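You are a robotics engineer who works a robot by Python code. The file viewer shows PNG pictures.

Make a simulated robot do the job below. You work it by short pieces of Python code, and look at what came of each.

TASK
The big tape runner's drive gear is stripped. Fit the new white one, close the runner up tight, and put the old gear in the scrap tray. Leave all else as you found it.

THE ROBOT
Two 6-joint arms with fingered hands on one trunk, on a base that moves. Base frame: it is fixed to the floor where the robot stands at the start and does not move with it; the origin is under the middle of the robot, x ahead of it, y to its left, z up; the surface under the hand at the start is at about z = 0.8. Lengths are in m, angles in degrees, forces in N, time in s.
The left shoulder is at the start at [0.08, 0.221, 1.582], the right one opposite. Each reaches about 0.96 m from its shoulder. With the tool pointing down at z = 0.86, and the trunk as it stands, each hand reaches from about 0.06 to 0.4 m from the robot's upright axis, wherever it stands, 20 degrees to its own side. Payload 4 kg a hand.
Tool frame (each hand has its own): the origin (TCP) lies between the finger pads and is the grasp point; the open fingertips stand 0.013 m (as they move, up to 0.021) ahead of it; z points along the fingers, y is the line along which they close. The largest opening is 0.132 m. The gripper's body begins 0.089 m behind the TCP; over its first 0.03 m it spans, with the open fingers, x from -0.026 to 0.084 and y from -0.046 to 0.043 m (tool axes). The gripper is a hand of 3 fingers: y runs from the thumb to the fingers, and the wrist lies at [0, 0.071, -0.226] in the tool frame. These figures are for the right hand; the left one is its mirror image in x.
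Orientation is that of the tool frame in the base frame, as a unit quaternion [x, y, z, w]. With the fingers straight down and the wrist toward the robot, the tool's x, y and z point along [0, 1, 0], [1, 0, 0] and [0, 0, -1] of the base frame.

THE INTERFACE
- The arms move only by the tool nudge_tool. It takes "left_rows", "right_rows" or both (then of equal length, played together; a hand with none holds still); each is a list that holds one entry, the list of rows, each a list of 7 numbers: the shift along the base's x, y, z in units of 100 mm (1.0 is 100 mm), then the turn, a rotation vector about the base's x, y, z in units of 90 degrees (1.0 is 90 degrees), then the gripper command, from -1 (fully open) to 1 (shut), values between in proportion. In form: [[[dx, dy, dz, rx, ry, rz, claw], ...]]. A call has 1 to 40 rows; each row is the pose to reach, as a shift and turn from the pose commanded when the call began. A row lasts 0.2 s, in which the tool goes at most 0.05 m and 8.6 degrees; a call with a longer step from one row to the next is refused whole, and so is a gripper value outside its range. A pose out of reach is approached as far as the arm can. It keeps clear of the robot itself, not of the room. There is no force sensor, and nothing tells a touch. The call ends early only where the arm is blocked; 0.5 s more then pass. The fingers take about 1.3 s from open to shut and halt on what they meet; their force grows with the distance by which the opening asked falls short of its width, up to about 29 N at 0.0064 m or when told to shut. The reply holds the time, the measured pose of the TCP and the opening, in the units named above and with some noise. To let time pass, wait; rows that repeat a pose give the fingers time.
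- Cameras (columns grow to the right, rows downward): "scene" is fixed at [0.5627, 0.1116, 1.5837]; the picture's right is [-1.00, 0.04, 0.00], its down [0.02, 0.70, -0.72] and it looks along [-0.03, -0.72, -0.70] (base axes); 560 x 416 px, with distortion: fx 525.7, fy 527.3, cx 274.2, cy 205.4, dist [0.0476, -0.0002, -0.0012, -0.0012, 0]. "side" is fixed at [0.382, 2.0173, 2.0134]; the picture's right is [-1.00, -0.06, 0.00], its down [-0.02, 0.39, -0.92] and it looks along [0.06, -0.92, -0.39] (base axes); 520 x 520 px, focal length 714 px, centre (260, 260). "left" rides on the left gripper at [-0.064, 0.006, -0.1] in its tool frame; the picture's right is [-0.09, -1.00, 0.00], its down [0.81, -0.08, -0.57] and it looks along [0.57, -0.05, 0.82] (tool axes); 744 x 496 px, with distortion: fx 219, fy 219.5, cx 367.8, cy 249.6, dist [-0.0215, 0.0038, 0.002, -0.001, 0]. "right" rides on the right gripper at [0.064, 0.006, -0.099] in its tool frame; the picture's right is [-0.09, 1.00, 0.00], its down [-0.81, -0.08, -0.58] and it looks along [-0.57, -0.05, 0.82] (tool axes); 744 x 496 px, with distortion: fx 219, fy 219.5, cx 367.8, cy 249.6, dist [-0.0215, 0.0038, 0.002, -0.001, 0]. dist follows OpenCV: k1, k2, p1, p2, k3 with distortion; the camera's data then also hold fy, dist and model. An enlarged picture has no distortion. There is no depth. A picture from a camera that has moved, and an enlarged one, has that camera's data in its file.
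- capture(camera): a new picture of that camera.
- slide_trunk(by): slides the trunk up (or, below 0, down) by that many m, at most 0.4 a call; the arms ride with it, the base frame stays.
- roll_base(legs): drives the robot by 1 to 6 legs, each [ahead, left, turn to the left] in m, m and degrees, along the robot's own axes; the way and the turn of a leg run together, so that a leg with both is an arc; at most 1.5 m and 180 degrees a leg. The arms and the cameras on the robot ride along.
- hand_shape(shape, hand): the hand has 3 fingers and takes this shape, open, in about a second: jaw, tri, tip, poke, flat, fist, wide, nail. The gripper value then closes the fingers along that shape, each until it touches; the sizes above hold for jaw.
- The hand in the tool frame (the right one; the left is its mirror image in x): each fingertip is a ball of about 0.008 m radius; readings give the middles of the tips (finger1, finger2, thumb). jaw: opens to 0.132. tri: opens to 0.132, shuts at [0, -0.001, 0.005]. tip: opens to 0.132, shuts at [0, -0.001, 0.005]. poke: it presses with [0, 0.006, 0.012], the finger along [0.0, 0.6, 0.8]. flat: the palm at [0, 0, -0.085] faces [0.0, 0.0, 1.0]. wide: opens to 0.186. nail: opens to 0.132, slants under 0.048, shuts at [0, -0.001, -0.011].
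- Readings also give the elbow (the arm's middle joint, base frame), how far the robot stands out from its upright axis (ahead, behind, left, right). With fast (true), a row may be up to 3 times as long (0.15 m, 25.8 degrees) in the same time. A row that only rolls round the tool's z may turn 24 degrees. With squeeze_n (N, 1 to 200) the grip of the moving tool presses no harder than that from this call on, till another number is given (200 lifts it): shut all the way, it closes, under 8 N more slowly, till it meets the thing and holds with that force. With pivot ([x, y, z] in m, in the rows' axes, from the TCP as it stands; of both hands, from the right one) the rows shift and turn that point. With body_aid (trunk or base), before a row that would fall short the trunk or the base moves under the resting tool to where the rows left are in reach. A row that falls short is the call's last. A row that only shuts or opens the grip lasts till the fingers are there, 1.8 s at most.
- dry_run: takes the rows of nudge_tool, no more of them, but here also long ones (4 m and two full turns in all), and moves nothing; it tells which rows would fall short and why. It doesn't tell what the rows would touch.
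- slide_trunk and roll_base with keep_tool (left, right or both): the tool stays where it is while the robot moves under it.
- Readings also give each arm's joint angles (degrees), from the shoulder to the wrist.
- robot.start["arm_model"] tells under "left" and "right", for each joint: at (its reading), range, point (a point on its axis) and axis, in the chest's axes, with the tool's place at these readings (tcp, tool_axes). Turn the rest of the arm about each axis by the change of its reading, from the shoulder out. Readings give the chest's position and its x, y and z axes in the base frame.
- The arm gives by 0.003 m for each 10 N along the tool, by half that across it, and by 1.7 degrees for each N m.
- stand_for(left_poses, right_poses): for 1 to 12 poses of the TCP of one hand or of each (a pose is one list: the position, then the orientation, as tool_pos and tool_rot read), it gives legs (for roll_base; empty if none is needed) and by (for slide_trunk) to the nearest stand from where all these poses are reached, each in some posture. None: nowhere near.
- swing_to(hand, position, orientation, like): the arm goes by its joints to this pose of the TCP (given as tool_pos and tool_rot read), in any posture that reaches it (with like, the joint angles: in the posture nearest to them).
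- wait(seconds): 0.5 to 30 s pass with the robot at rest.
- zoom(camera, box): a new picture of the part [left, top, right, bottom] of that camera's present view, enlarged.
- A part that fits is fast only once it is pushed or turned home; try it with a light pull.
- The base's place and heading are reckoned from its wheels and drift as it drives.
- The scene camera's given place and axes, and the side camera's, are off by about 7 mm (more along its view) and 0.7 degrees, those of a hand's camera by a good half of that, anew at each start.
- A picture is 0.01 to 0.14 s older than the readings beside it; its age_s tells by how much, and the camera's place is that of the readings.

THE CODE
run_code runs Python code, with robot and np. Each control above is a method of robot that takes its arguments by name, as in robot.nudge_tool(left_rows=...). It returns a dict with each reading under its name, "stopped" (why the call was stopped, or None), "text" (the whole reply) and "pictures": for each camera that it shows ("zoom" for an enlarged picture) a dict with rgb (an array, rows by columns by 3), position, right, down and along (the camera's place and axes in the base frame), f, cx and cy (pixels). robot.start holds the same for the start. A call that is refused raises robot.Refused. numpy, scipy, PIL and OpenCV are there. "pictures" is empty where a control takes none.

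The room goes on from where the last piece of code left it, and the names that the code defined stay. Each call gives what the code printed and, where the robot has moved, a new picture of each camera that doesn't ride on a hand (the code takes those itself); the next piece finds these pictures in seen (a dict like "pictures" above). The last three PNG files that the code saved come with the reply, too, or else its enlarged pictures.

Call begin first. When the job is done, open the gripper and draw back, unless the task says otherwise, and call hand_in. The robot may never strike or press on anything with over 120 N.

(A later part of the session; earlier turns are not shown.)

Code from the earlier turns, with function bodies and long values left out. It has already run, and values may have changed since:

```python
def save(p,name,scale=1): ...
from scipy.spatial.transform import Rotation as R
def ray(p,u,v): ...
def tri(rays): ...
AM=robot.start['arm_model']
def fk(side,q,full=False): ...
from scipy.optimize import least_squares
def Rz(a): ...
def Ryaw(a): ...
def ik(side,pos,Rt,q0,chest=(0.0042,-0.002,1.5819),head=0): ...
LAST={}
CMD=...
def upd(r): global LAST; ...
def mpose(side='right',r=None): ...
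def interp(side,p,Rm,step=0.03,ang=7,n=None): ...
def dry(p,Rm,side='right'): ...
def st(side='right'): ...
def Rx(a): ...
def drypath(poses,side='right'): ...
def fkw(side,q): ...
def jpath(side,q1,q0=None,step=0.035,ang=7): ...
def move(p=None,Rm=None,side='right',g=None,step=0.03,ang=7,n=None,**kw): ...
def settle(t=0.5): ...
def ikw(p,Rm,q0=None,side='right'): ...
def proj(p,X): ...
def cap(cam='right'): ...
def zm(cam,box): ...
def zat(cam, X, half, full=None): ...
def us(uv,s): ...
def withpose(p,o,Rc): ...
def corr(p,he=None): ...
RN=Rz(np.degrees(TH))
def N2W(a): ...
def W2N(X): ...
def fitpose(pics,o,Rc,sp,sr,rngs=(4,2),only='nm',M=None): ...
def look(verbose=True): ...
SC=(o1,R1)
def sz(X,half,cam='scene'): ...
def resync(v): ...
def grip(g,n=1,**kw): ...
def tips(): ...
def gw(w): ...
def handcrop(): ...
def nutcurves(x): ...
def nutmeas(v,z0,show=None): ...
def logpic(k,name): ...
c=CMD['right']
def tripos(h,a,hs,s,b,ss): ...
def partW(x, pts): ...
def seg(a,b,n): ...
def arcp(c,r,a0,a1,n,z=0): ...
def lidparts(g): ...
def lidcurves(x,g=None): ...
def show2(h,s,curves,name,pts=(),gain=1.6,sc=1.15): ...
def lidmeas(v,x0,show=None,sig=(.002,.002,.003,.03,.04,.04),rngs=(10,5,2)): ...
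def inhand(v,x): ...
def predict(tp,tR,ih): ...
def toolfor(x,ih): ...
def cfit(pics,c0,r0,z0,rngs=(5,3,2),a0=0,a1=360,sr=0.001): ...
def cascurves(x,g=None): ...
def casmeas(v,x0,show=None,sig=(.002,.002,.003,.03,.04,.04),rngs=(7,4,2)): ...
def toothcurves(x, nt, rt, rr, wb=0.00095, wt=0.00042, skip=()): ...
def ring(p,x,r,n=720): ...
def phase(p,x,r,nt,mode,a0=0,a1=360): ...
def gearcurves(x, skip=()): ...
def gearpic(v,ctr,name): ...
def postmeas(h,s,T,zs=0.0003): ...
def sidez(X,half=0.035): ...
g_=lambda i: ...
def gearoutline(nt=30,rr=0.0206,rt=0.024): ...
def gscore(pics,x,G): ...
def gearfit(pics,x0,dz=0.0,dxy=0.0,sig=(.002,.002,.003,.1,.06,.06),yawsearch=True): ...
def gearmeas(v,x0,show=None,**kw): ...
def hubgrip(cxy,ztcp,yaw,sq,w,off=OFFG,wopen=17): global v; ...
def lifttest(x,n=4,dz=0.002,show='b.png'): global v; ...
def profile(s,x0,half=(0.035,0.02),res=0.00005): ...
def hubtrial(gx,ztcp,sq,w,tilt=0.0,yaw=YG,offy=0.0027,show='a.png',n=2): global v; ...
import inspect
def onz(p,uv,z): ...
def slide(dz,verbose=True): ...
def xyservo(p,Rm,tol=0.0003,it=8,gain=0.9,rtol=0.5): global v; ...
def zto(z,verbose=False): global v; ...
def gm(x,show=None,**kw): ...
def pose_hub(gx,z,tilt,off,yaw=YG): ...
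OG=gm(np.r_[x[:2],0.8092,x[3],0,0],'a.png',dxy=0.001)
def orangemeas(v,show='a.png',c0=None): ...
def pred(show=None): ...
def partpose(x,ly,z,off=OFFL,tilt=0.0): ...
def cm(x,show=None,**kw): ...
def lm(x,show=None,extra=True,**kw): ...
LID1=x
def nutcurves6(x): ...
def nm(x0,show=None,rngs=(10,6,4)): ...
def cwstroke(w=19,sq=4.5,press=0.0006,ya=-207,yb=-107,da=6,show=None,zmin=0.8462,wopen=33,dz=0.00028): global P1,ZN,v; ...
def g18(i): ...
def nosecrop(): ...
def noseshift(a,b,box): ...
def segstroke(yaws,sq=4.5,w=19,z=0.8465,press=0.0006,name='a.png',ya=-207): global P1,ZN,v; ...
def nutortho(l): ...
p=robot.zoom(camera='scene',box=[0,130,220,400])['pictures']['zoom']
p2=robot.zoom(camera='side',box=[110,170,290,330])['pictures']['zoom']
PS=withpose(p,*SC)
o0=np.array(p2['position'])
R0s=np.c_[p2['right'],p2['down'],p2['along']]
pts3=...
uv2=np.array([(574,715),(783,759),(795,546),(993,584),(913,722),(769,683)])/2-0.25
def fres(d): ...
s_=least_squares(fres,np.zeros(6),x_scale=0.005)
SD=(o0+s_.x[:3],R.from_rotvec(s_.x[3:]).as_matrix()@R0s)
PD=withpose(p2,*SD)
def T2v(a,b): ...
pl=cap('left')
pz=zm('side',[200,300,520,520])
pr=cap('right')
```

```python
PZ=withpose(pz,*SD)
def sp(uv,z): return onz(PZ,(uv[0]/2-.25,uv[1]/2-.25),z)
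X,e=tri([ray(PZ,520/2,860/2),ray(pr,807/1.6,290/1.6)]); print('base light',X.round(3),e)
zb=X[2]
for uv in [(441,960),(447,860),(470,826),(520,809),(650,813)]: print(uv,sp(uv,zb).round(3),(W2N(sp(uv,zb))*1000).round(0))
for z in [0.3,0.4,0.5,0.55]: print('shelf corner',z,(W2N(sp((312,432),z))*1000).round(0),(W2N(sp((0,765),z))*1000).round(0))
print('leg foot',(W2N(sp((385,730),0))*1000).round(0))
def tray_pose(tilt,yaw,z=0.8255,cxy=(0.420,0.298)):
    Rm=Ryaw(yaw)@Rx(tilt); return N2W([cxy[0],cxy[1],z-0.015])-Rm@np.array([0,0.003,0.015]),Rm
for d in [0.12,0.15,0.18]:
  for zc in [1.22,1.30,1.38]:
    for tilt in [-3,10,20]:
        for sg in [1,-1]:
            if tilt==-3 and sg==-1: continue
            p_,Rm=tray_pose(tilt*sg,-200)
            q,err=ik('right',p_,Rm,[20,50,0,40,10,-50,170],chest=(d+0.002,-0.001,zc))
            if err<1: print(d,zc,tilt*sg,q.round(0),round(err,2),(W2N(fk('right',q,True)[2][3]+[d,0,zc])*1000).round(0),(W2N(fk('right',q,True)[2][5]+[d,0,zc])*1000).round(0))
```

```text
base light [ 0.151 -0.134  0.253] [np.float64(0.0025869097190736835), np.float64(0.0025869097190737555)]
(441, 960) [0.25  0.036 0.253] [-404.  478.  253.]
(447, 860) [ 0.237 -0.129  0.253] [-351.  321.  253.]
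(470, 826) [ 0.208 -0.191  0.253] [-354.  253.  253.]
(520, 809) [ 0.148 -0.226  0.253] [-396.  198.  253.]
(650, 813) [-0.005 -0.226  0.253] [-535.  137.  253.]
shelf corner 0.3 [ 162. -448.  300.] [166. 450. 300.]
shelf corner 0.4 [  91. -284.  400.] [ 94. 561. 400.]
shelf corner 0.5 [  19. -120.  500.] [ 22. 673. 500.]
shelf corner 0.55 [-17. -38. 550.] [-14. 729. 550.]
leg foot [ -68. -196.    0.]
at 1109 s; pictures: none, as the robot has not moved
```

```python
for tilt in [-3,15,-15]:
    p_,Rm=tray_pose(tilt,-200); print(tilt,'tool z in N',(Rm[:,2]@RN).round(2),'wrist',(W2N(p_+Rm@[0,0.071,-0.226])*1000).round(0))
    print(robot.stand_for(right_poses=[list(map(float,np.r_[p_,R.from_matrix(Rm).as_quat()]))])['text'][:300])
for d in [0.15,0.2,0.24,0.28]:
  for zc in [1.1,1.2,1.30]:
    for tilt in [-3,15,-15]:
            p_,Rm=tray_pose(tilt,-200)
            q,err=ik('right',p_,Rm,[20,70,0,30,10,-60,170],chest=(d+0.002,-0.001,zc))
            print(d,zc,tilt,q.round(0),round(err,1),(W2N(fk('right',q,True)[2][3]+[d,0,zc])*1000).round(0),(W2N(fk('right',q,True)[2][5]+[d,0,zc])*1000).round(0))
```

```text
-3 tool z in N [-0.05 -0.   -1.  ] wrist [ 365.  295. 1055.]
legs: [[0.3, -0.15, 0.0]]
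by: -0.2
15 tool z in N [ 0.26  0.01 -0.97] wrist [ 292.  291. 1026.]
legs: [[0.3, -0.075, 0.0]]
by: -0.1
-15 tool z in N [-0.26 -0.01 -0.97] wrist [ 417.  298. 1061.]
legs: [[0.3, -0.15, 0.0]]
by: -0.3
0.15 1.1 -3 [ 20.  66.   0.  42.   5. -71. 172.] 30.7 [ 31. 258. 984.] [ 368.  279. 1054.]
0.15 1.1 15 [ 20.  48.   0.  72.   6. -66. 172.] 28.9 [-21. 254. 881.] [ 292.  273. 1023.]
0.15 1.1 -15 [ 20.  85.   0.   3.   6. -60. 172.] 31.8 [  50.  257. 1106.] [ 390.  278. 1059.]
0.15 1.2 -3 [ 20.  77.   0.   2.   7. -44. 172.] 22.4 [  47.  257. 1155.] [ 375.  276. 1053.]
0.15 1.2 15 [ 20.  43.   0.  66.   7. -53. 172.] 24.8 [-44. 251. 951.] [ 292.  270. 1023.]
0.15 1.2 -15 [ 20.  75.   0.   7.   7. -52. 172.] 34.4 [  46.  257. 1144.] [ 379.  276. 1060.]
0.15 1.3 -3 [ 20.  68.   0.   3.   8. -32. 172.] 20.4 [  35.  257. 1197.] [ 347.  276. 1053.]
0.15 1.3 15 [ 20.  41.   0.  52.   8. -38. 172.] 19.2 [ -51.  251. 1044.] [ 292.  271. 1023.]
0.15 1.3 -15 [ 20.  66.   0.   9.   7. -42. 172.] 46.6 [  32.  256. 1185.] [ 353.  275. 1064.]
0.2 1.1 -3 [ 20.  55.   0.  65.   4. -83. 172.] 29.1 [ 48. 270. 917.] [ 364.  286. 1053.]
0.2 1.1 15 [ 21.  41.   0.  86.   5. -72. 172.] 26.5 [ -3. 265. 845.] [ 291.  277. 1023.]
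0.2 1.1 -15 [ 20.  68.   0.  39.   4. -83. 172.] 29.1 [ 81. 272. 995.] [ 419.  288. 1060.]
0.2 1.2 -3 [ 21.  49.   0.  59.   5. -71. 172.] 25.9 [ 28. 267. 984.] [ 364.  280. 1053.]
0.2 1.2 15 [ 21.  35.   0.  80.   7. -60. 172.] 22.3 [-36. 263. 914.] [ 291.  274. 1023.]
0.2 1.2 -15 [ 21.  77.   0.   2.   6. -56. 172.] 21.8 [  94.  269. 1158.] [ 423.  281. 1059.]
0.2 1.3 -3 [ 21.  48.   0.  45.   6. -56. 172.] 21.1 [  22.  265. 1077.] [ 365.  278. 1053.]
0.2 1.3 15 [ 21.  31.   0.  69.   7. -45. 172.] 17.1 [ -52.  262. 1001.] [ 291.  274. 1023.]
0.2 1.3 -15 [ 21.  68.   0.   4.   7. -45. 172.] 21.5 [  82.  269. 1199.] [ 397.  281. 1061.]
0.24 1.1 -3 [ 21.  49.   0.  77.   3. -89. 172.] 26.5 [ 64. 280. 883.] [ 363.  290. 1054.]
0.24 1.1 15 [ 22.  37.   0.  95.   5. -77. 172.] 24.0 [ 11. 275. 823.] [ 290.  280. 1024.]
0.24 1.1 -15 [ 21.  58.   0.  59.   3. -93. 172.] 27.0 [ 95. 282. 935.] [ 415.  294. 1060.]
0.24 1.2 -3 [ 22.  42.   0.  72.   5. -77. 172.] 23.6 [ 36. 276. 948.] [ 363.  283. 1053.]
0.24 1.2 15 [ 23.  29.   0.  90.   7. -64. 172.] 19.5 [-28. 273. 892.] [ 290.  277. 1023.]
0.24 1.2 -15 [ 22.  52.   0.  53.   4. -81. 172.] 24.6 [  77.  279. 1003.] [ 416.  288. 1060.]
0.24 1.3 -3 [ 22.  38.   0.  61.   6. -63. 172.] 19.3 [  20.  275. 1032.] [ 364.  281. 1053.]
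0.24 1.3 15 [ 22.  25.   0.  79.   7. -49. 172.] 14.4 [-51. 273. 977.] [ 290.  277. 1024.]
0.24 1.3 -15 [ 22.  52.   0.  37.   5. -65. 172.] 20.3 [  77.  277. 1102.] [ 418.  284. 1059.]
0.28 1.1 -3 [ 23.  44.   0.  87.   3. -94. 172.] 23.4 [ 80. 289. 857.] [ 363.  293. 1054.]
0.28 1.1 15 [ 24.  32.   0. 104.   6. -81. 172.] 21.1 [ 25. 285. 804.] [ 290.  283. 1024.]
0.28 1.1 -15 [ 22.  52.   0.  73.   2. -99. 172.] 23.7 [111. 292. 898.] [ 414.  298. 1060.]
0.28 1.2 -3 [ 23.  36.   0.  83.   5. -82. 172.] 20.4 [ 45. 286. 921.] [ 363.  286. 1053.]
0.28 1.2 15 [ 24.  24.   0.  98.   7. -67. 172.] 16.1 [-20. 284. 873.] [ 290.  280. 1024.]
0.28 1.2 -15 [ 23.  45.   0.  68.   3. -88. 172.] 21.7 [ 85. 289. 962.] [ 415.  291. 1060.]
0.28 1.3 -3 [ 23.  32.   0.  73.   6. -68. 172.] 16.3 [  23.  285. 1002.] [ 363.  284. 1053.]
0.28 1.3 15 [ 24.  19.   0.  88.   7. -52. 172.] 10.8 [-48. 284. 959.] [ 290.  281. 1024.]
0.28 1.3 -15 [ 23.  42.   0.  57.   5. -74. 172.] 18.3 [  71.  287. 1047.] [ 415.  287. 1060.]
at 1109 s; pictures: scene, side
```

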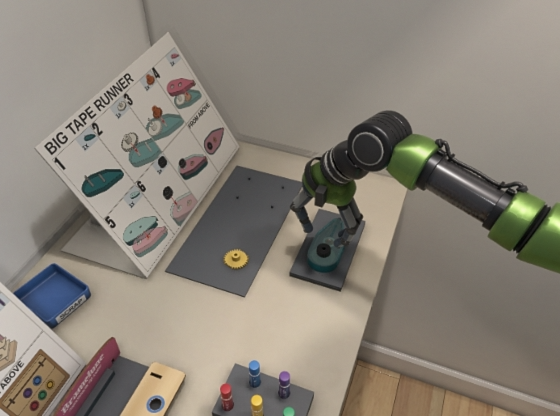

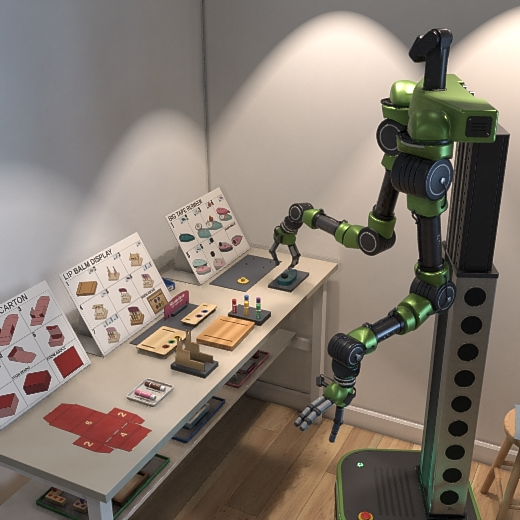

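```python
for yaw in [-185,-175,-165]:
    for zc in [1.30,1.35]:
        p_,Rm=tray_pose(-3,yaw); q,err=ik('right',p_,Rm,[20,50,0,40,10,-60,150],chest=(0.222,-0.001,zc))
        print(yaw,zc,q.round(0),round(err,1),(W2N(fk('right',q,True)[2][3]+[.222,0,zc])*1000).round(0),(W2N(fk('right',q,True)[2][5]+[.222,0,zc])*1000).round(0))
p_,Rm=partpose(LID1,-0.030,0.872); move(p_+[0,0,0.015],Rm,step=0.01,g=gw(72)); move(p_,Rm,step=0.006); settle(); v=look()
lf=lidmeas(v,np.r_[0.0006,0.0407,0.831,np.radians(-1.1),0,0],'a.png'); nf,h,s=nutmeas(v,0.8458)
pz=sz(N2W([0,0.005,0.825]),0.06); save(pz,'b.png',2); pz=sz(N2W([0,0.005,0.825]),0.1,cam='side'); save(pz,'c.png',1.5)
```

```text
-185 1.3 [ 21.  43.   0.  54.  11. -61. 161.] 0.0 [  23.  272. 1053.] [ 367.  282. 1054.]
-185 1.35 [ 21.  44.   0.  43.  12. -52. 159.] 0.0 [  27.  272. 1107.] [ 367.  282. 1054.]
-175 1.3 [ 22.  44.   0.  52.  18. -63. 149.] 0.0 [  27.  268. 1057.] [ 371.  273. 1054.]
-175 1.35 [ 22.  45.   0.  42.  20. -54. 146.] 0.0 [  32.  268. 1113.] [ 371.  273. 1054.]
-165 1.3 [ 23.  45.   0.  50.  24. -66. 138.] 0.0 [  32.  264. 1063.] [ 376.  265. 1054.]
-165 1.35 [ 23.  47.   0.  38.  26. -57. 133.] 0.0 [  39.  264. 1121.] [ 376.  265. 1054.]
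tool(N) mm [6.8000e-01 1.0100e+01 8.7256e+02] true-cmd(N) [0.48 0.09 0.56] rot [ 0.1  -0.12 -0.2 ] {'d': array([ 0.46, -0.32,  0.63]), 'dr': array([-0.01, -0.02,  0.03]), 'sd': array([0.09, 0.14, 0.11]), 'n': 284, 'med': np.float64(0.06)}
lid [5.1000e-01 4.0520e+01 8.3101e+02] yaw,pitch,roll [-1.   -0.02 -0.01] {'n': 202, 'inl': 195, 'med': np.float64(0.13)}
nut [2.5000e-01 4.0680e+01 8.4589e+02] {'n': 300, 'inl': 202, 'med': np.float64(0.59)}
at 1111 s; pictures: scene, side, a.png, b.png, c.png
```

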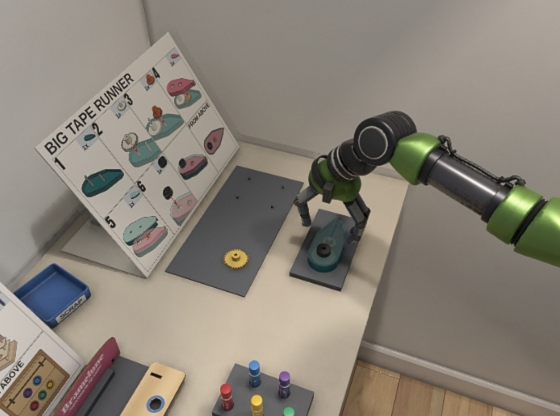

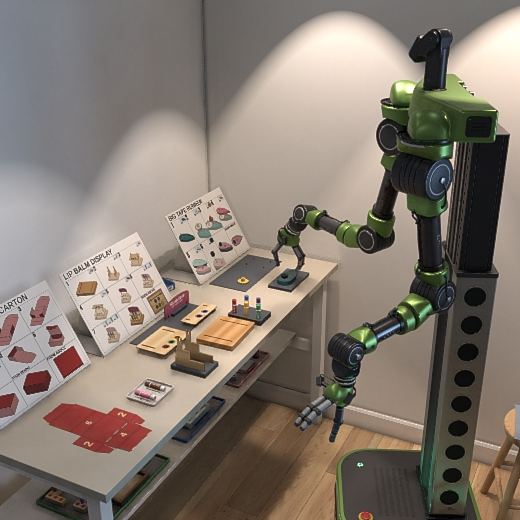

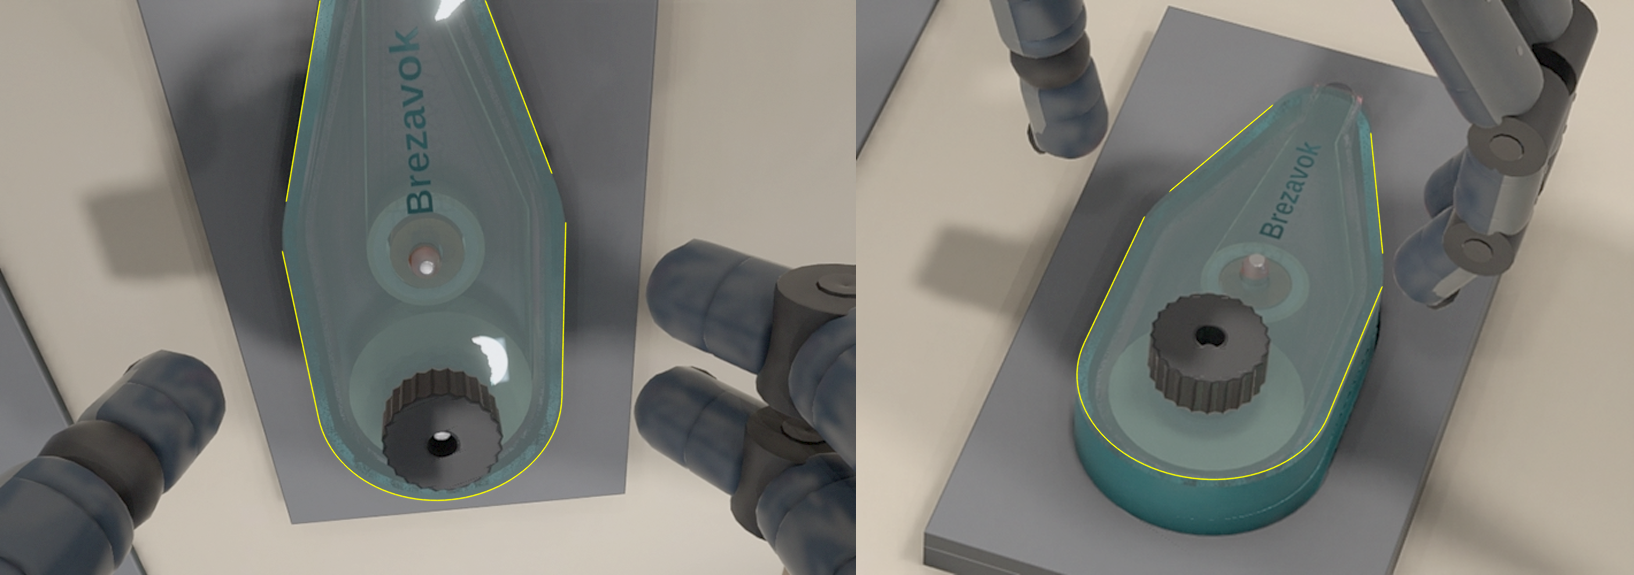

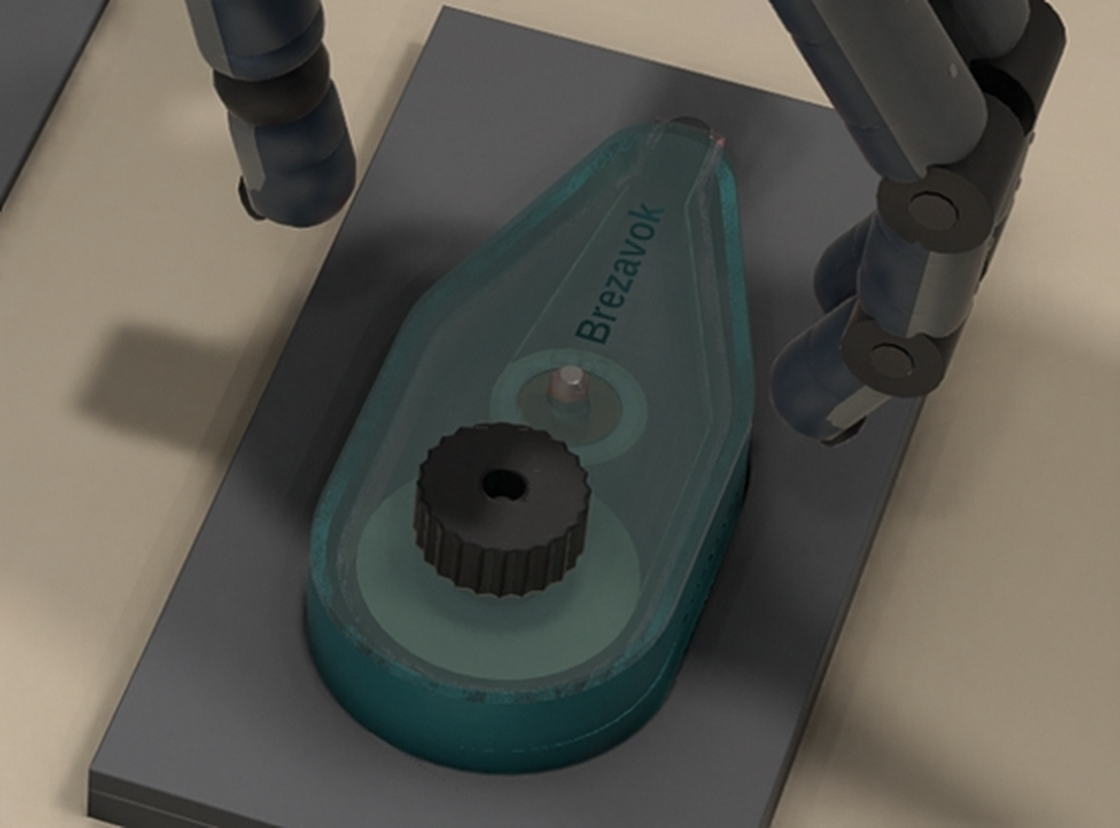

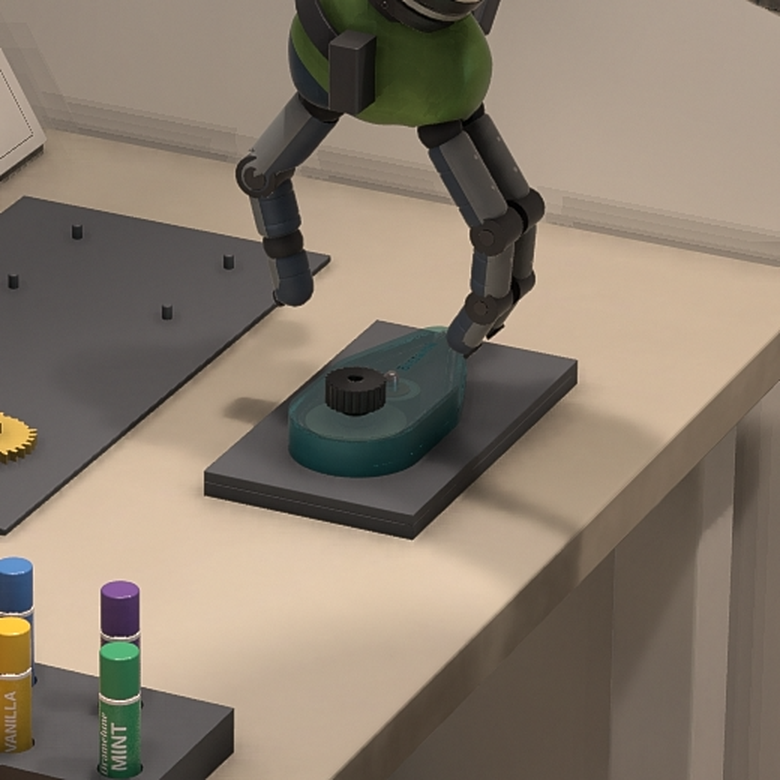

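```python
resync(v); move(c['p']+[0,0,0.045],step=0.015,g=gw(22))
p_,Rm=pose_hub(OG,0.92,-3,(0,0.003),yaw=-182); move(p_-[0.22,0,0],Rm,step=0.02); settle()
r=upd(robot.roll_base(legs=[[0.22,0,0]])); print(r['stopped'],r['robot x, y, heading'],r['stands out']); settle()
for s_ in ['left','right']:
    mp,mR=mpose(s_); CMD[s_]['p']=mp.copy(); CMD[s_]['R']=mR.copy()
st()
f=cap(); save(f,'a.png',1.5)
```

```text
None [0.2192, -0.0037, -0.1] [0.463, 0.29, 0.5, 0.628]
right meas [ 0.617  -0.5413  0.9194] err mm [0. 0. 0.] rot err [0. 0. 0.] w 0.0222 q [50.7, 4.3, 0.0, 99.0, 27.4, -78.1, 131.7] chest [0.2226, -0.0003, 1.4794] t 1117.6
at 1118 s; pictures: scene, side, a.png
```

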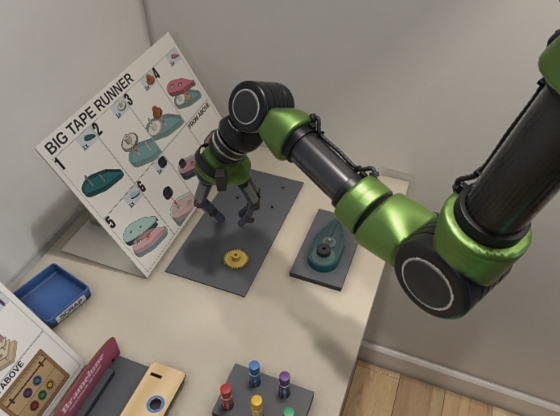

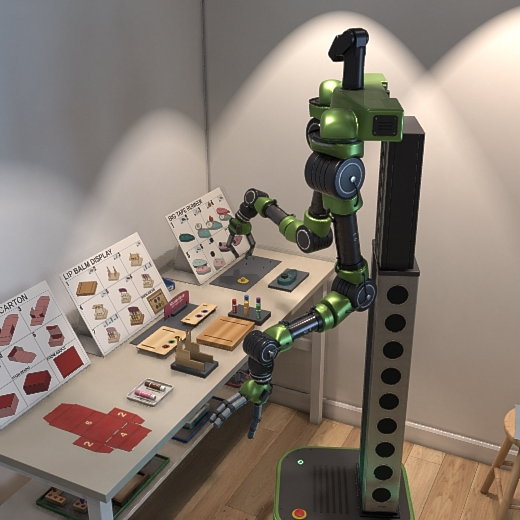

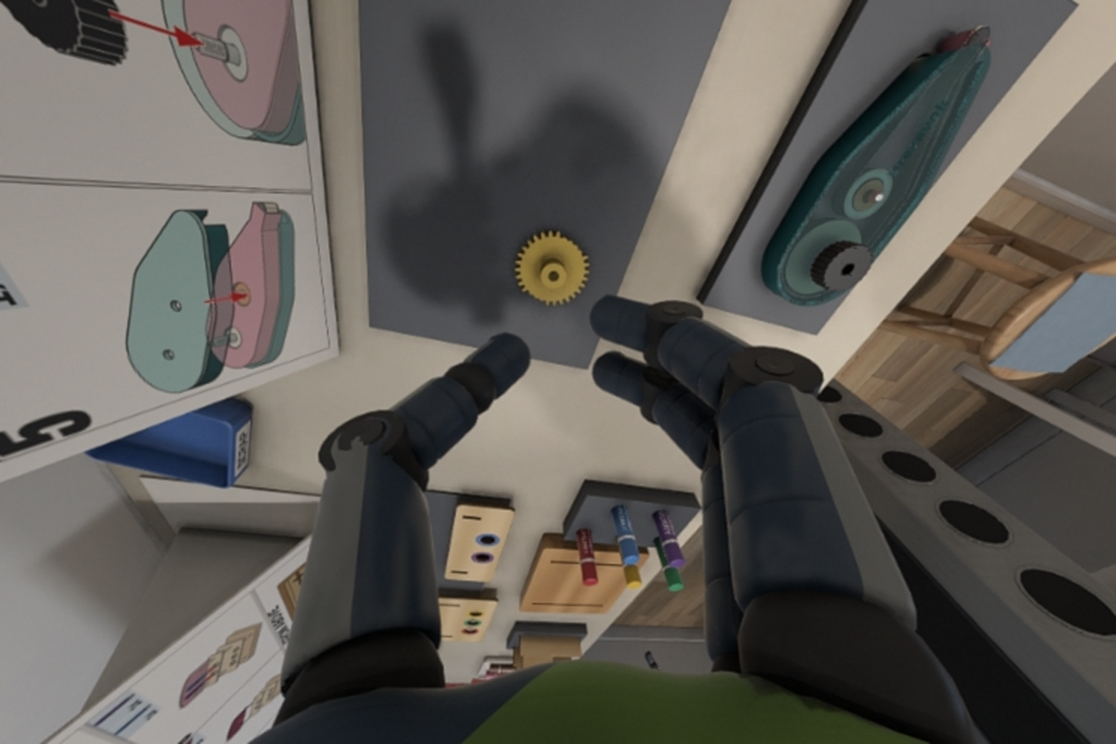

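```python
o0,Rc0=corr(f); o1,Rc1,info=fitpose([f],o0,Rc0,0.006,0.01,rngs=(10,6,4,2)); print(info)
ODR=Rz(np.degrees(R.from_matrix(Rc1@Rc0.T).as_rotvec()[2])); ODT=o1-ODR@o0; ODT[2]=0; print(ODT,(o1-o0)*1000)
corr0=corr
def corr(p,he=None):
    o,Rc=corr0(p,he); return ODR@o+ODT,ODR@Rc
v=look(); resync(v)
OG=gm(OG,'a.png',dxy=0.001)
```

```text
{'d': array([1.71, 0.33, 1.11]), 'dr': array([-0.02, -0.02,  0.06]), 'sd': array([0.24, 0.46, 0.11]), 'n': 288, 'med': np.float64(0.06)}
[ 0.00110551 -0.00028705  0.        ] [1.71104281 0.33079363 1.10541273]
tool(N) mm [161.21  92.49 920.11] true-cmd(N) [1.19 0.57 0.71] rot [ 0.01 -0.03  0.06] {'d': array([ 0.06, -0.06,  1.04]), 'dr': array([-0.  , -0.01, -0.  ]), 'sd': array([0.17, 0.22, 0.1 ]), 'n': 288, 'med': np.float64(0.06)}
gear [157.02  94.01 809.02] yaw,pitch,roll [ 0.5   0.19 -0.42] 1.709
    in hand [ -3.19  -2.38 111.11] w 0.0222 [[11.7, 18.8, 5.1], [-11.7, 19.1, 5.2], [-0.1, -20.2, 3.7]]
at 1118 s; pictures: a.png
```

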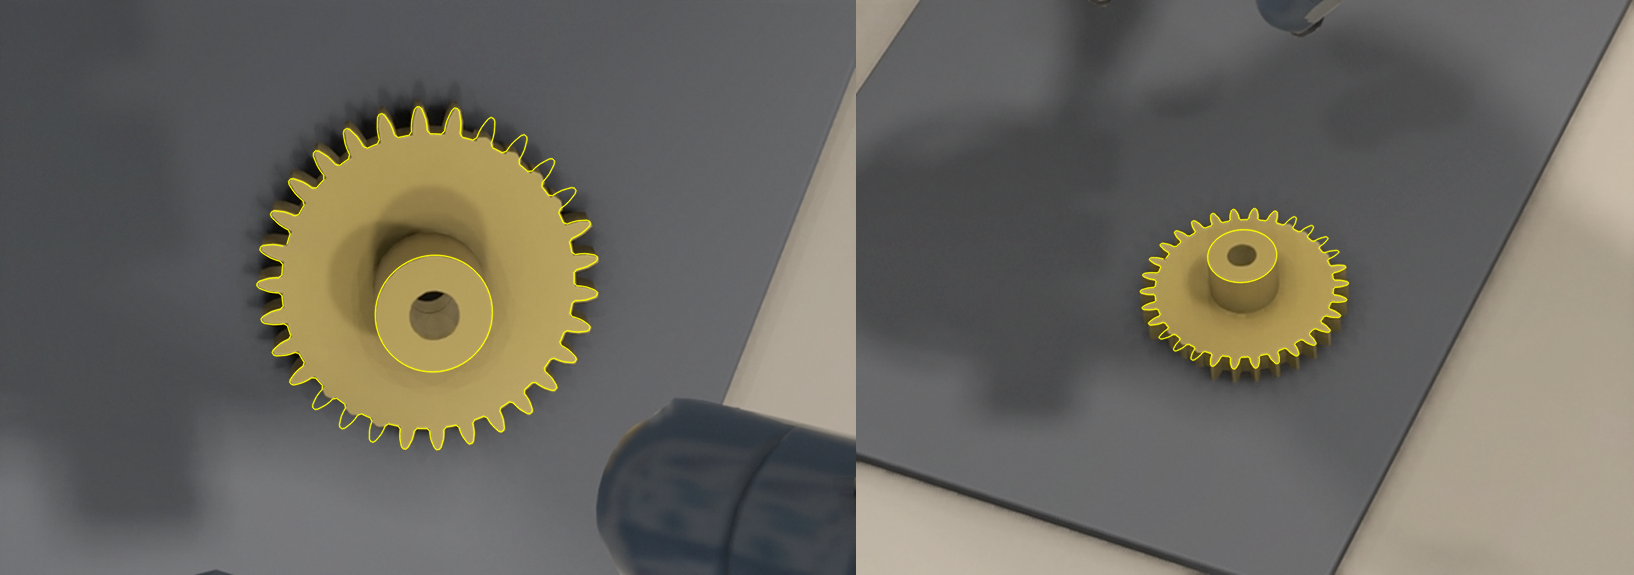

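```python
YT=-172
p_,Rm=pose_hub(OG,0.961,-3,(0,0.003),yaw=YT); move(p_,Rm,step=0.015); slide(-0.096); settle(); v=look(); resync(v); st()
W1=pose_hub((0.20,0.292),0.865,-3,(0,0.003),yaw=YT); W2=pose_hub((0.33,0.298),0.865,-3,(0,0.003),yaw=YT); W3=pose_hub((0.420,0.299),0.865,-3,(0,0.003),yaw=YT)
print(drypath(interp('right',*W1,0.03,7)+[(W1[0]+(W3[0]-W1[0])*k/10,W1[1]) for k in range(1,11)]))
move(*W1,step=0.02); move(*W2,step=0.015); settle(); st(); print(LAST['right_elbow'])
f=cap(); save(f,'a.png',1.5); save(zm('scene',[0,90,300,416]),'b.png',2); save(zm('side',[110,160,300,350]),'c.png',1.8)
```

```text
slide -0.096 dt 1.8 chest [0.2216, -0.001, 1.3854]
tool(N) mm [159.81  95.03 864.69] true-cmd(N) [-0.   -0.66 -0.14] rot [0.24 0.07 0.03] {'d': array([ 0.25, -0.13,  0.13]), 'dr': array([-0.03, -0.03, -0.04]), 'sd': array([0.17, 0.2 , 0.08]), 'n': 196, 'med': np.float64(0.08)}
right meas [ 0.6159 -0.5388  0.8644] err mm [-2.1 -0.4 -0.3] rot err [ 0.04  0.05 -0.01] w 0.0222 q [51.4, 6.4, 0.0, 103.1, 31.4, -88.9, 125.7] chest [0.2217, -0.0011, 1.3854] t 1121.0
every row is in reach
right fingertips at the last pose, as now bent (base frame): [[0.921, -0.467, 0.861], [0.918, -0.444, 0.861], [0.958, -0.45, 0.86]]
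right meas [ 0.855  -0.4183  0.867 ] err mm [-2.6 -0.1  2.2] rot err [-0.37  0.14 -0.04] w 0.0222 q [21.9, 25.1, 0.0, 77.2, 18.4, -70.1, 148.4] chest [0.2226, -0.0015, 1.3849] t 1126.4
[0.4783, -0.2953, 1.0614]
at 1126 s; pictures: scene, side, a.png, b.png, c.png
```

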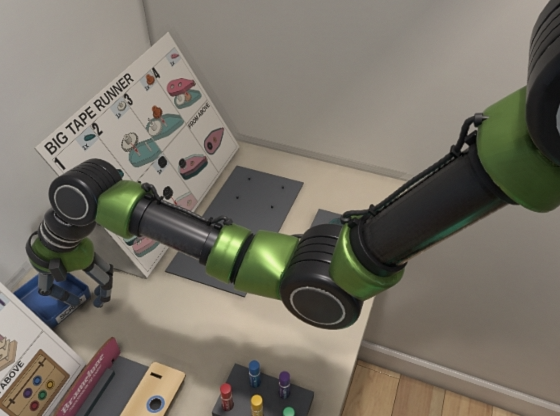

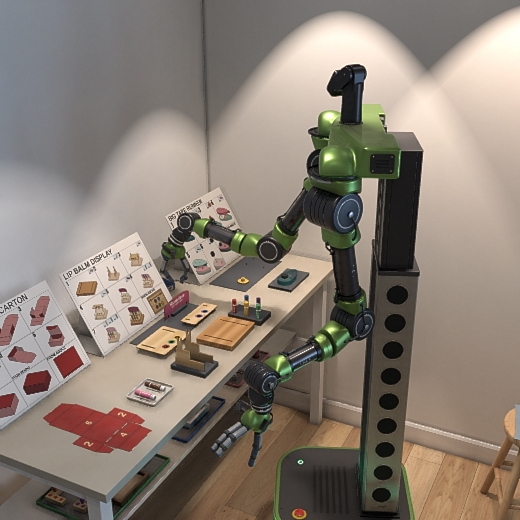

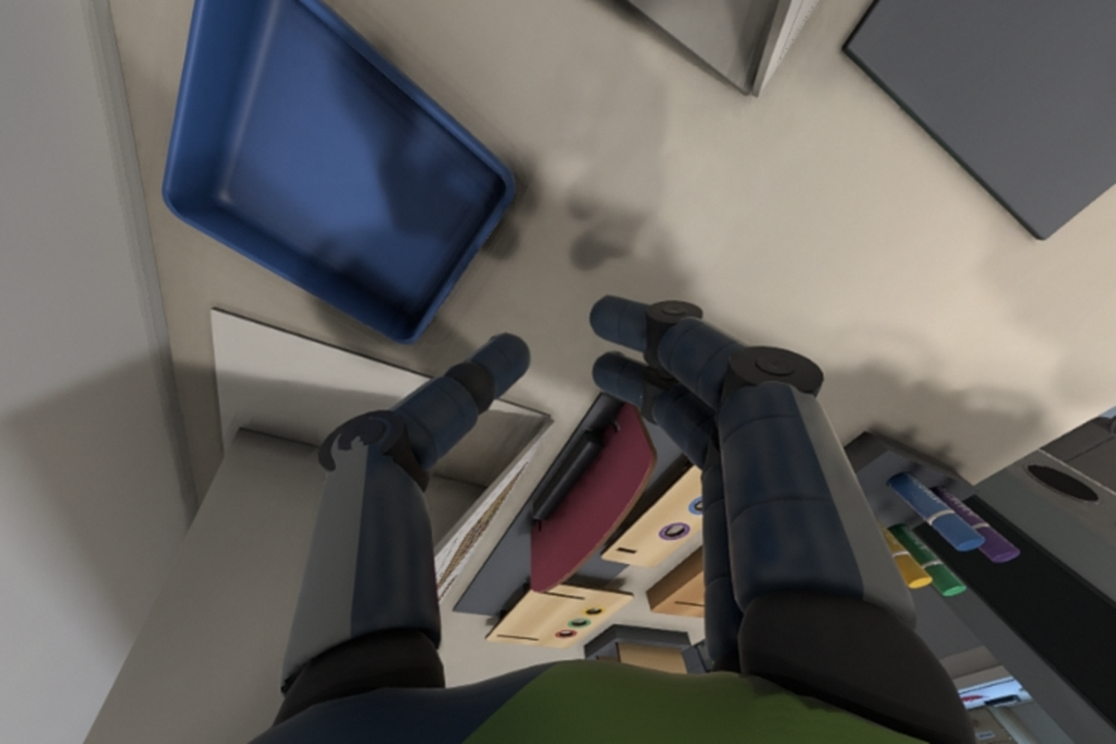

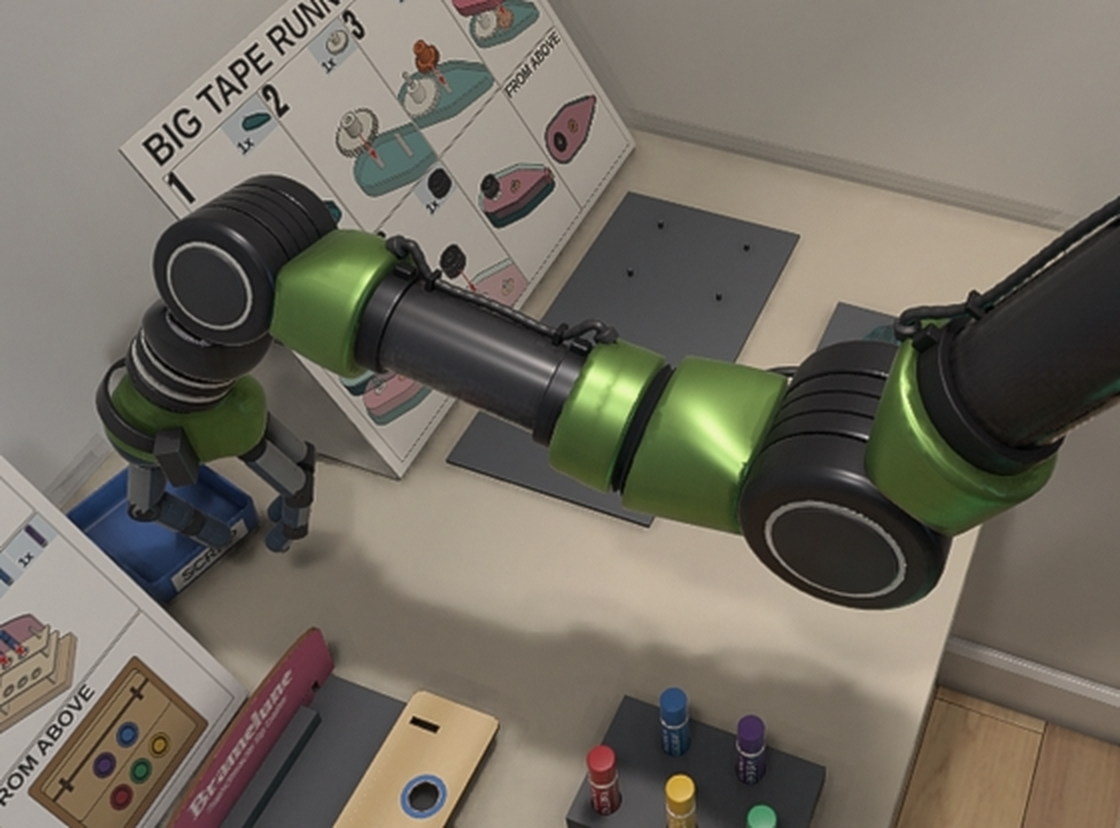

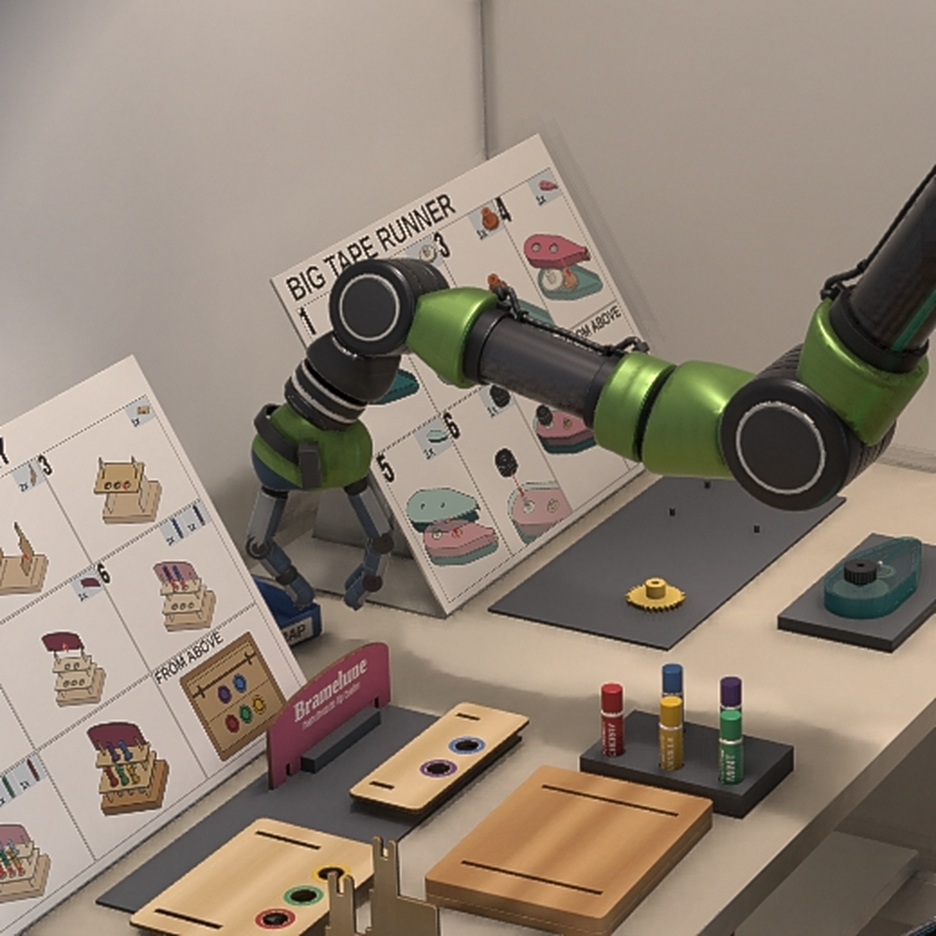

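```python
F=withpose(f,*corr(f))
for n_,uv,z in [('tray c2',(516,185),0.825),('tray c3',(408,343),0.825),('tray c4',(165,200),0.825),('tape BL',(755,97),0.801),('mat corner',(843,49),0.803),('mat corner2',(1041,239),0.803),('balm BR',(553,415),0.801),('balm foot back',(212,309),0.803),('table back',(140,200),0.80),('table back',(110,30),0.80),('floor corner',(222,196),0.803)]:
    print(n_,(W2N(onz(F,us(uv,1.5),z))*1000).round(0))
print('cam',(W2N(F['position'])*1000).round(0))
for nm_,pt in [('camtip a',[0.084,0.02,-0.11]),('camtip b',[0.084,-0.02,-0.11]),('thumb knuckle',[0,-0.06,-0.03]),('palm',[-0.046,-0.02,-0.11]),('side box',[-0.065,0.0,-0.12]),('wrist',[0,0.071,-0.226])]:
    print(nm_,(W2N(W3[0]+W3[1]@np.array(pt))*1000).round(0))
```

```text
tray c2 [367. 260. 825.]
tray c3 [389. 343. 825.]
tray c4 [481. 317. 825.]
tape BL [291. 191. 801.]
mat corner [272. 165. 803.]
mat corner2 [108. 164. 803.]
balm BR [294. 376. 801.]
balm foot back [485. 376. 803.]
table back [511. 334. 800.]
table back [510. 276. 800.]
floor corner [478. 317. 803.]
cam [367. 248. 966.]
camtip a [454. 221. 976.]
camtip b [488. 242. 974.]
thumb knuckle [475. 332. 892.]
palm [421. 353. 974.]
side box [395. 360. 985.]
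wrist [ 372.  270. 1094.]
at 1126 s; pictures: none, as the robot has not moved
```

```python
W2=pose_hub((0.33,0.295),0.865,-3,(0,0.003),yaw=YT); W3=pose_hub((0.416,0.295),0.865,-3,(0,0.003),yaw=YT)
move(*W2,step=0.005); move(*W3,step=0.008); settle(); st()
f=cap(); save(f,'a.png',1.5); save(zm('scene',[0,110,200,360]),'b.png',2); save(zm('side',[110,190,240,320]),'c.png',1.8)
```

```text
right meas [ 0.9336 -0.4549  0.8645] err mm [-1.8 -0.1 -0.3] rot err [-0.37  0.14 -0.04] w 0.0222 q [22.4, 42.3, 0.0, 48.1, 20.6, -59.0, 143.5] chest [0.223, -0.0017, 1.3849] t 1130.1
at 1130 s; pictures: scene, side, a.png, b.png, c.png
```

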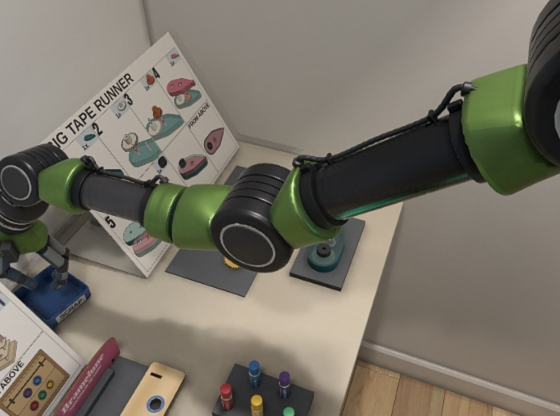

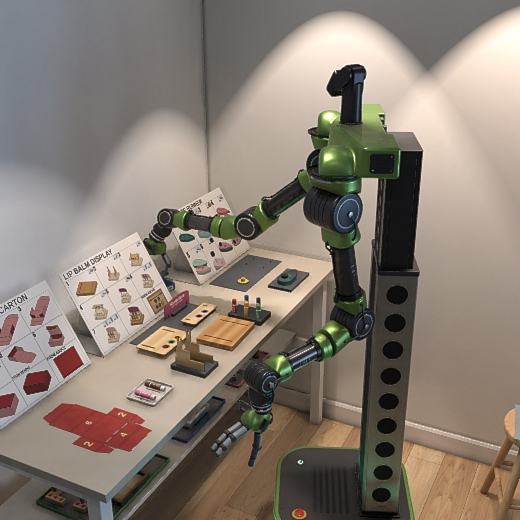

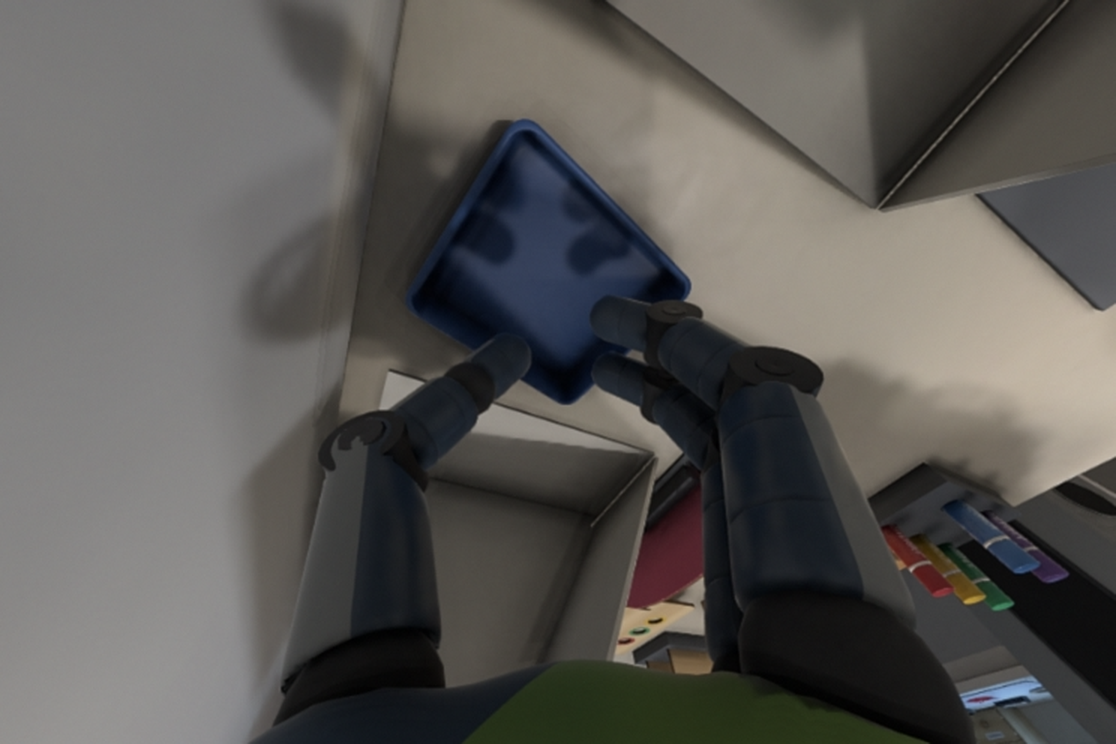

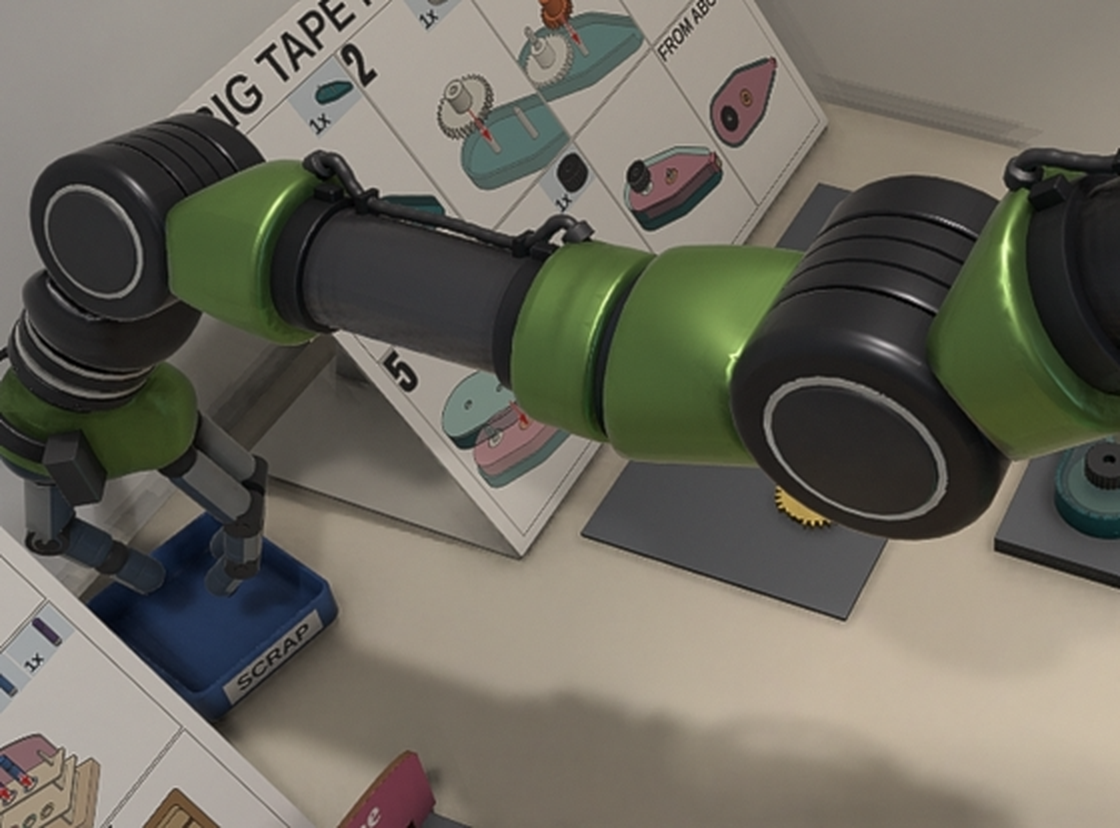

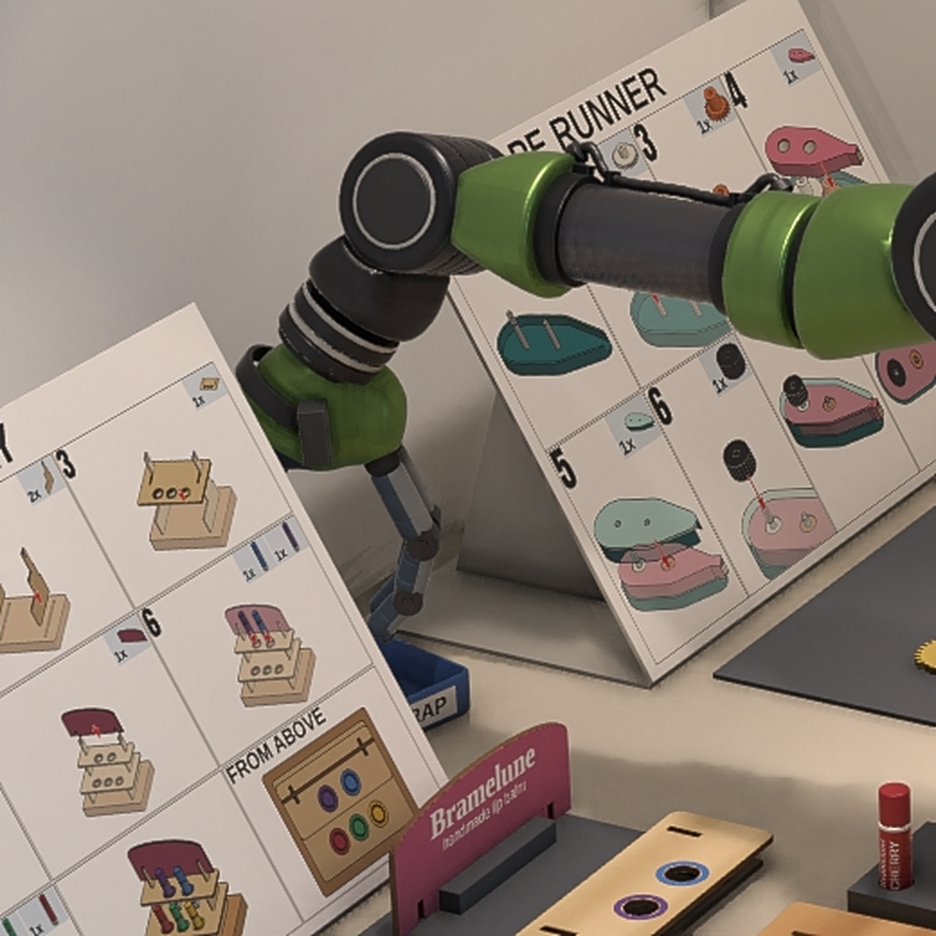

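```python
F=withpose(f,*corr(f)); Cn=np.array([W2N(onz(F,us(uv,1.5),0.825)) for uv in [(524,119),(692,287),(567,405),(406,303)]]); print((Cn*1000).round(0),Cn.mean(0))
move(*W2,step=0.01); move(*W1,step=0.02)
p_,Rm=pose_hub(OG,0.865,-3,(0,0.003),yaw=YT); move(p_,Rm,step=0.02); settle(); v=look(); OG=gm(OG,None,dxy=0.0005)
p_,Rm=pose_hub(OG,0.83,-3,(0,0.003),yaw=YT); xyservo(p_,Rm,tol=0.001,it=2); zto(0.832); xyservo(p_,Rm,tol=0.0006,it=4)
zto(0.8092+0.0145); x=gm(OG,yawsearch=False)
grip(gw(14),2,squeeze_n=4); grip(gw(10.5),2); grip(gw(7),2); settle(); v=look(); x=gm(x,'a.png',dxy=0.001,yawsearch=False)
slide(0.006); v=look(); x=gm(x+[0,0,0.003,0,0,0],'b.png',dz=0.0036,yawsearch=False)
```

```text
[[458. 237. 825.]
 [366. 260. 825.]
 [387. 343. 825.]
 [479. 319. 825.]] [0.42252947 0.28976382 0.825     ]
tool(N) mm [158.13  96.18 864.63] true-cmd(N) [-1.68  0.48 -0.21] rot [-0.46  0.    0.06] {'d': array([ 0.06, -0.66, -0.47]), 'dr': array([-0.05, -0.04,  0.  ]), 'sd': array([0.17, 0.2 , 0.08]), 'n': 199, 'med': np.float64(0.06)}
gear [157.1   93.89 808.81] yaw,pitch,roll [ 0.46  0.18 -0.31] 1.625
    in hand [ 1.04 -1.1  55.85] w 0.0222 [[11.7, 18.8, 5.1], [-11.7, 19.1, 5.2], [-0.1, -20.2, 3.7]]
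xyservo err [-0.24 -0.36 34.95] rot [ 0.23 -0.24  0.04] it 1
tool(N) mm [159.83  95.33 832.45] true-cmd(N) [-1.57  0.17  0.41] rot [-0.28 -0.22  0.1 ] {'d': array([ 0.14, -0.43,  0.46]), 'dr': array([-0.02,  0.05, -0.04]), 'sd': array([0.15, 0.17, 0.06]), 'n': 172, 'med': np.float64(0.11)}
xyservo err [-0.06 -0.25  2.62] rot [ 0.18 -0.22  0.04] it 0
tool(N) mm [159.86  95.57 822.95] true-cmd(N) [-1.54  0.41 -0.34] rot [-0.26 -0.14  0.12] {'d': array([0.95, 0.04, 0.09]), 'dr': array([ 0.01,  0.02, -0.04]), 'sd': array([0.15, 0.17, 0.06]), 'n': 168, 'med': np.float64(0.11)}
gear [156.88  93.62 808.68] yaw,pitch,roll [0.43 0.06 0.14] 0.831
    in hand [ 0.15  2.87 14.43] w 0.0222 [[11.7, 18.8, 5.1], [-11.7, 19.1, 5.2], [-0.1, -20.2, 3.7]]
tool(N) mm [160.03  95.3  823.13] true-cmd(N) [-1.36  0.14 -0.16] rot [-0.27 -0.15  0.12] {'d': array([ 0.65, -0.2 , -0.06]), 'dr': array([-0.  ,  0.03, -0.03]), 'sd': array([0.14, 0.16, 0.05]), 'n': 175, 'med': np.float64(0.11)}
gear [157.07  93.42 808.68] yaw,pitch,roll [ 2.13  0.22 -0.89] 0.737
    in hand [ 0.09  2.8  14.61] w 0.0116 [[12.5, 12.7, 3.9], [-12.0, 12.3, 5.2], [0.2, -11.8, 3.6]]
slide 0.006 dt 0.7 chest [0.2221, -0.001, 1.3478]
tool(N) mm [159.78  95.33 828.61] true-cmd(N) [-1.61  0.17 -0.68] rot [-0.25 -0.15  0.11] {'d': array([0.66, 0.14, 0.3 ]), 'dr': array([-0.  ,  0.04, -0.05]), 'sd': array([0.15, 0.17, 0.06]), 'n': 179, 'med': np.float64(0.1)}
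gear [157.1   93.49 814.01] yaw,pitch,roll [ 2.06 -0.16 -1.83] 0.635
    in hand [ 0.21  2.54 14.74] w 0.0115 [[12.5, 12.7, 3.9], [-12.0, 12.3, 5.2], [0.2, -11.8, 3.6]]
at 1145 s; pictures: scene, side, a.png, b.png
```

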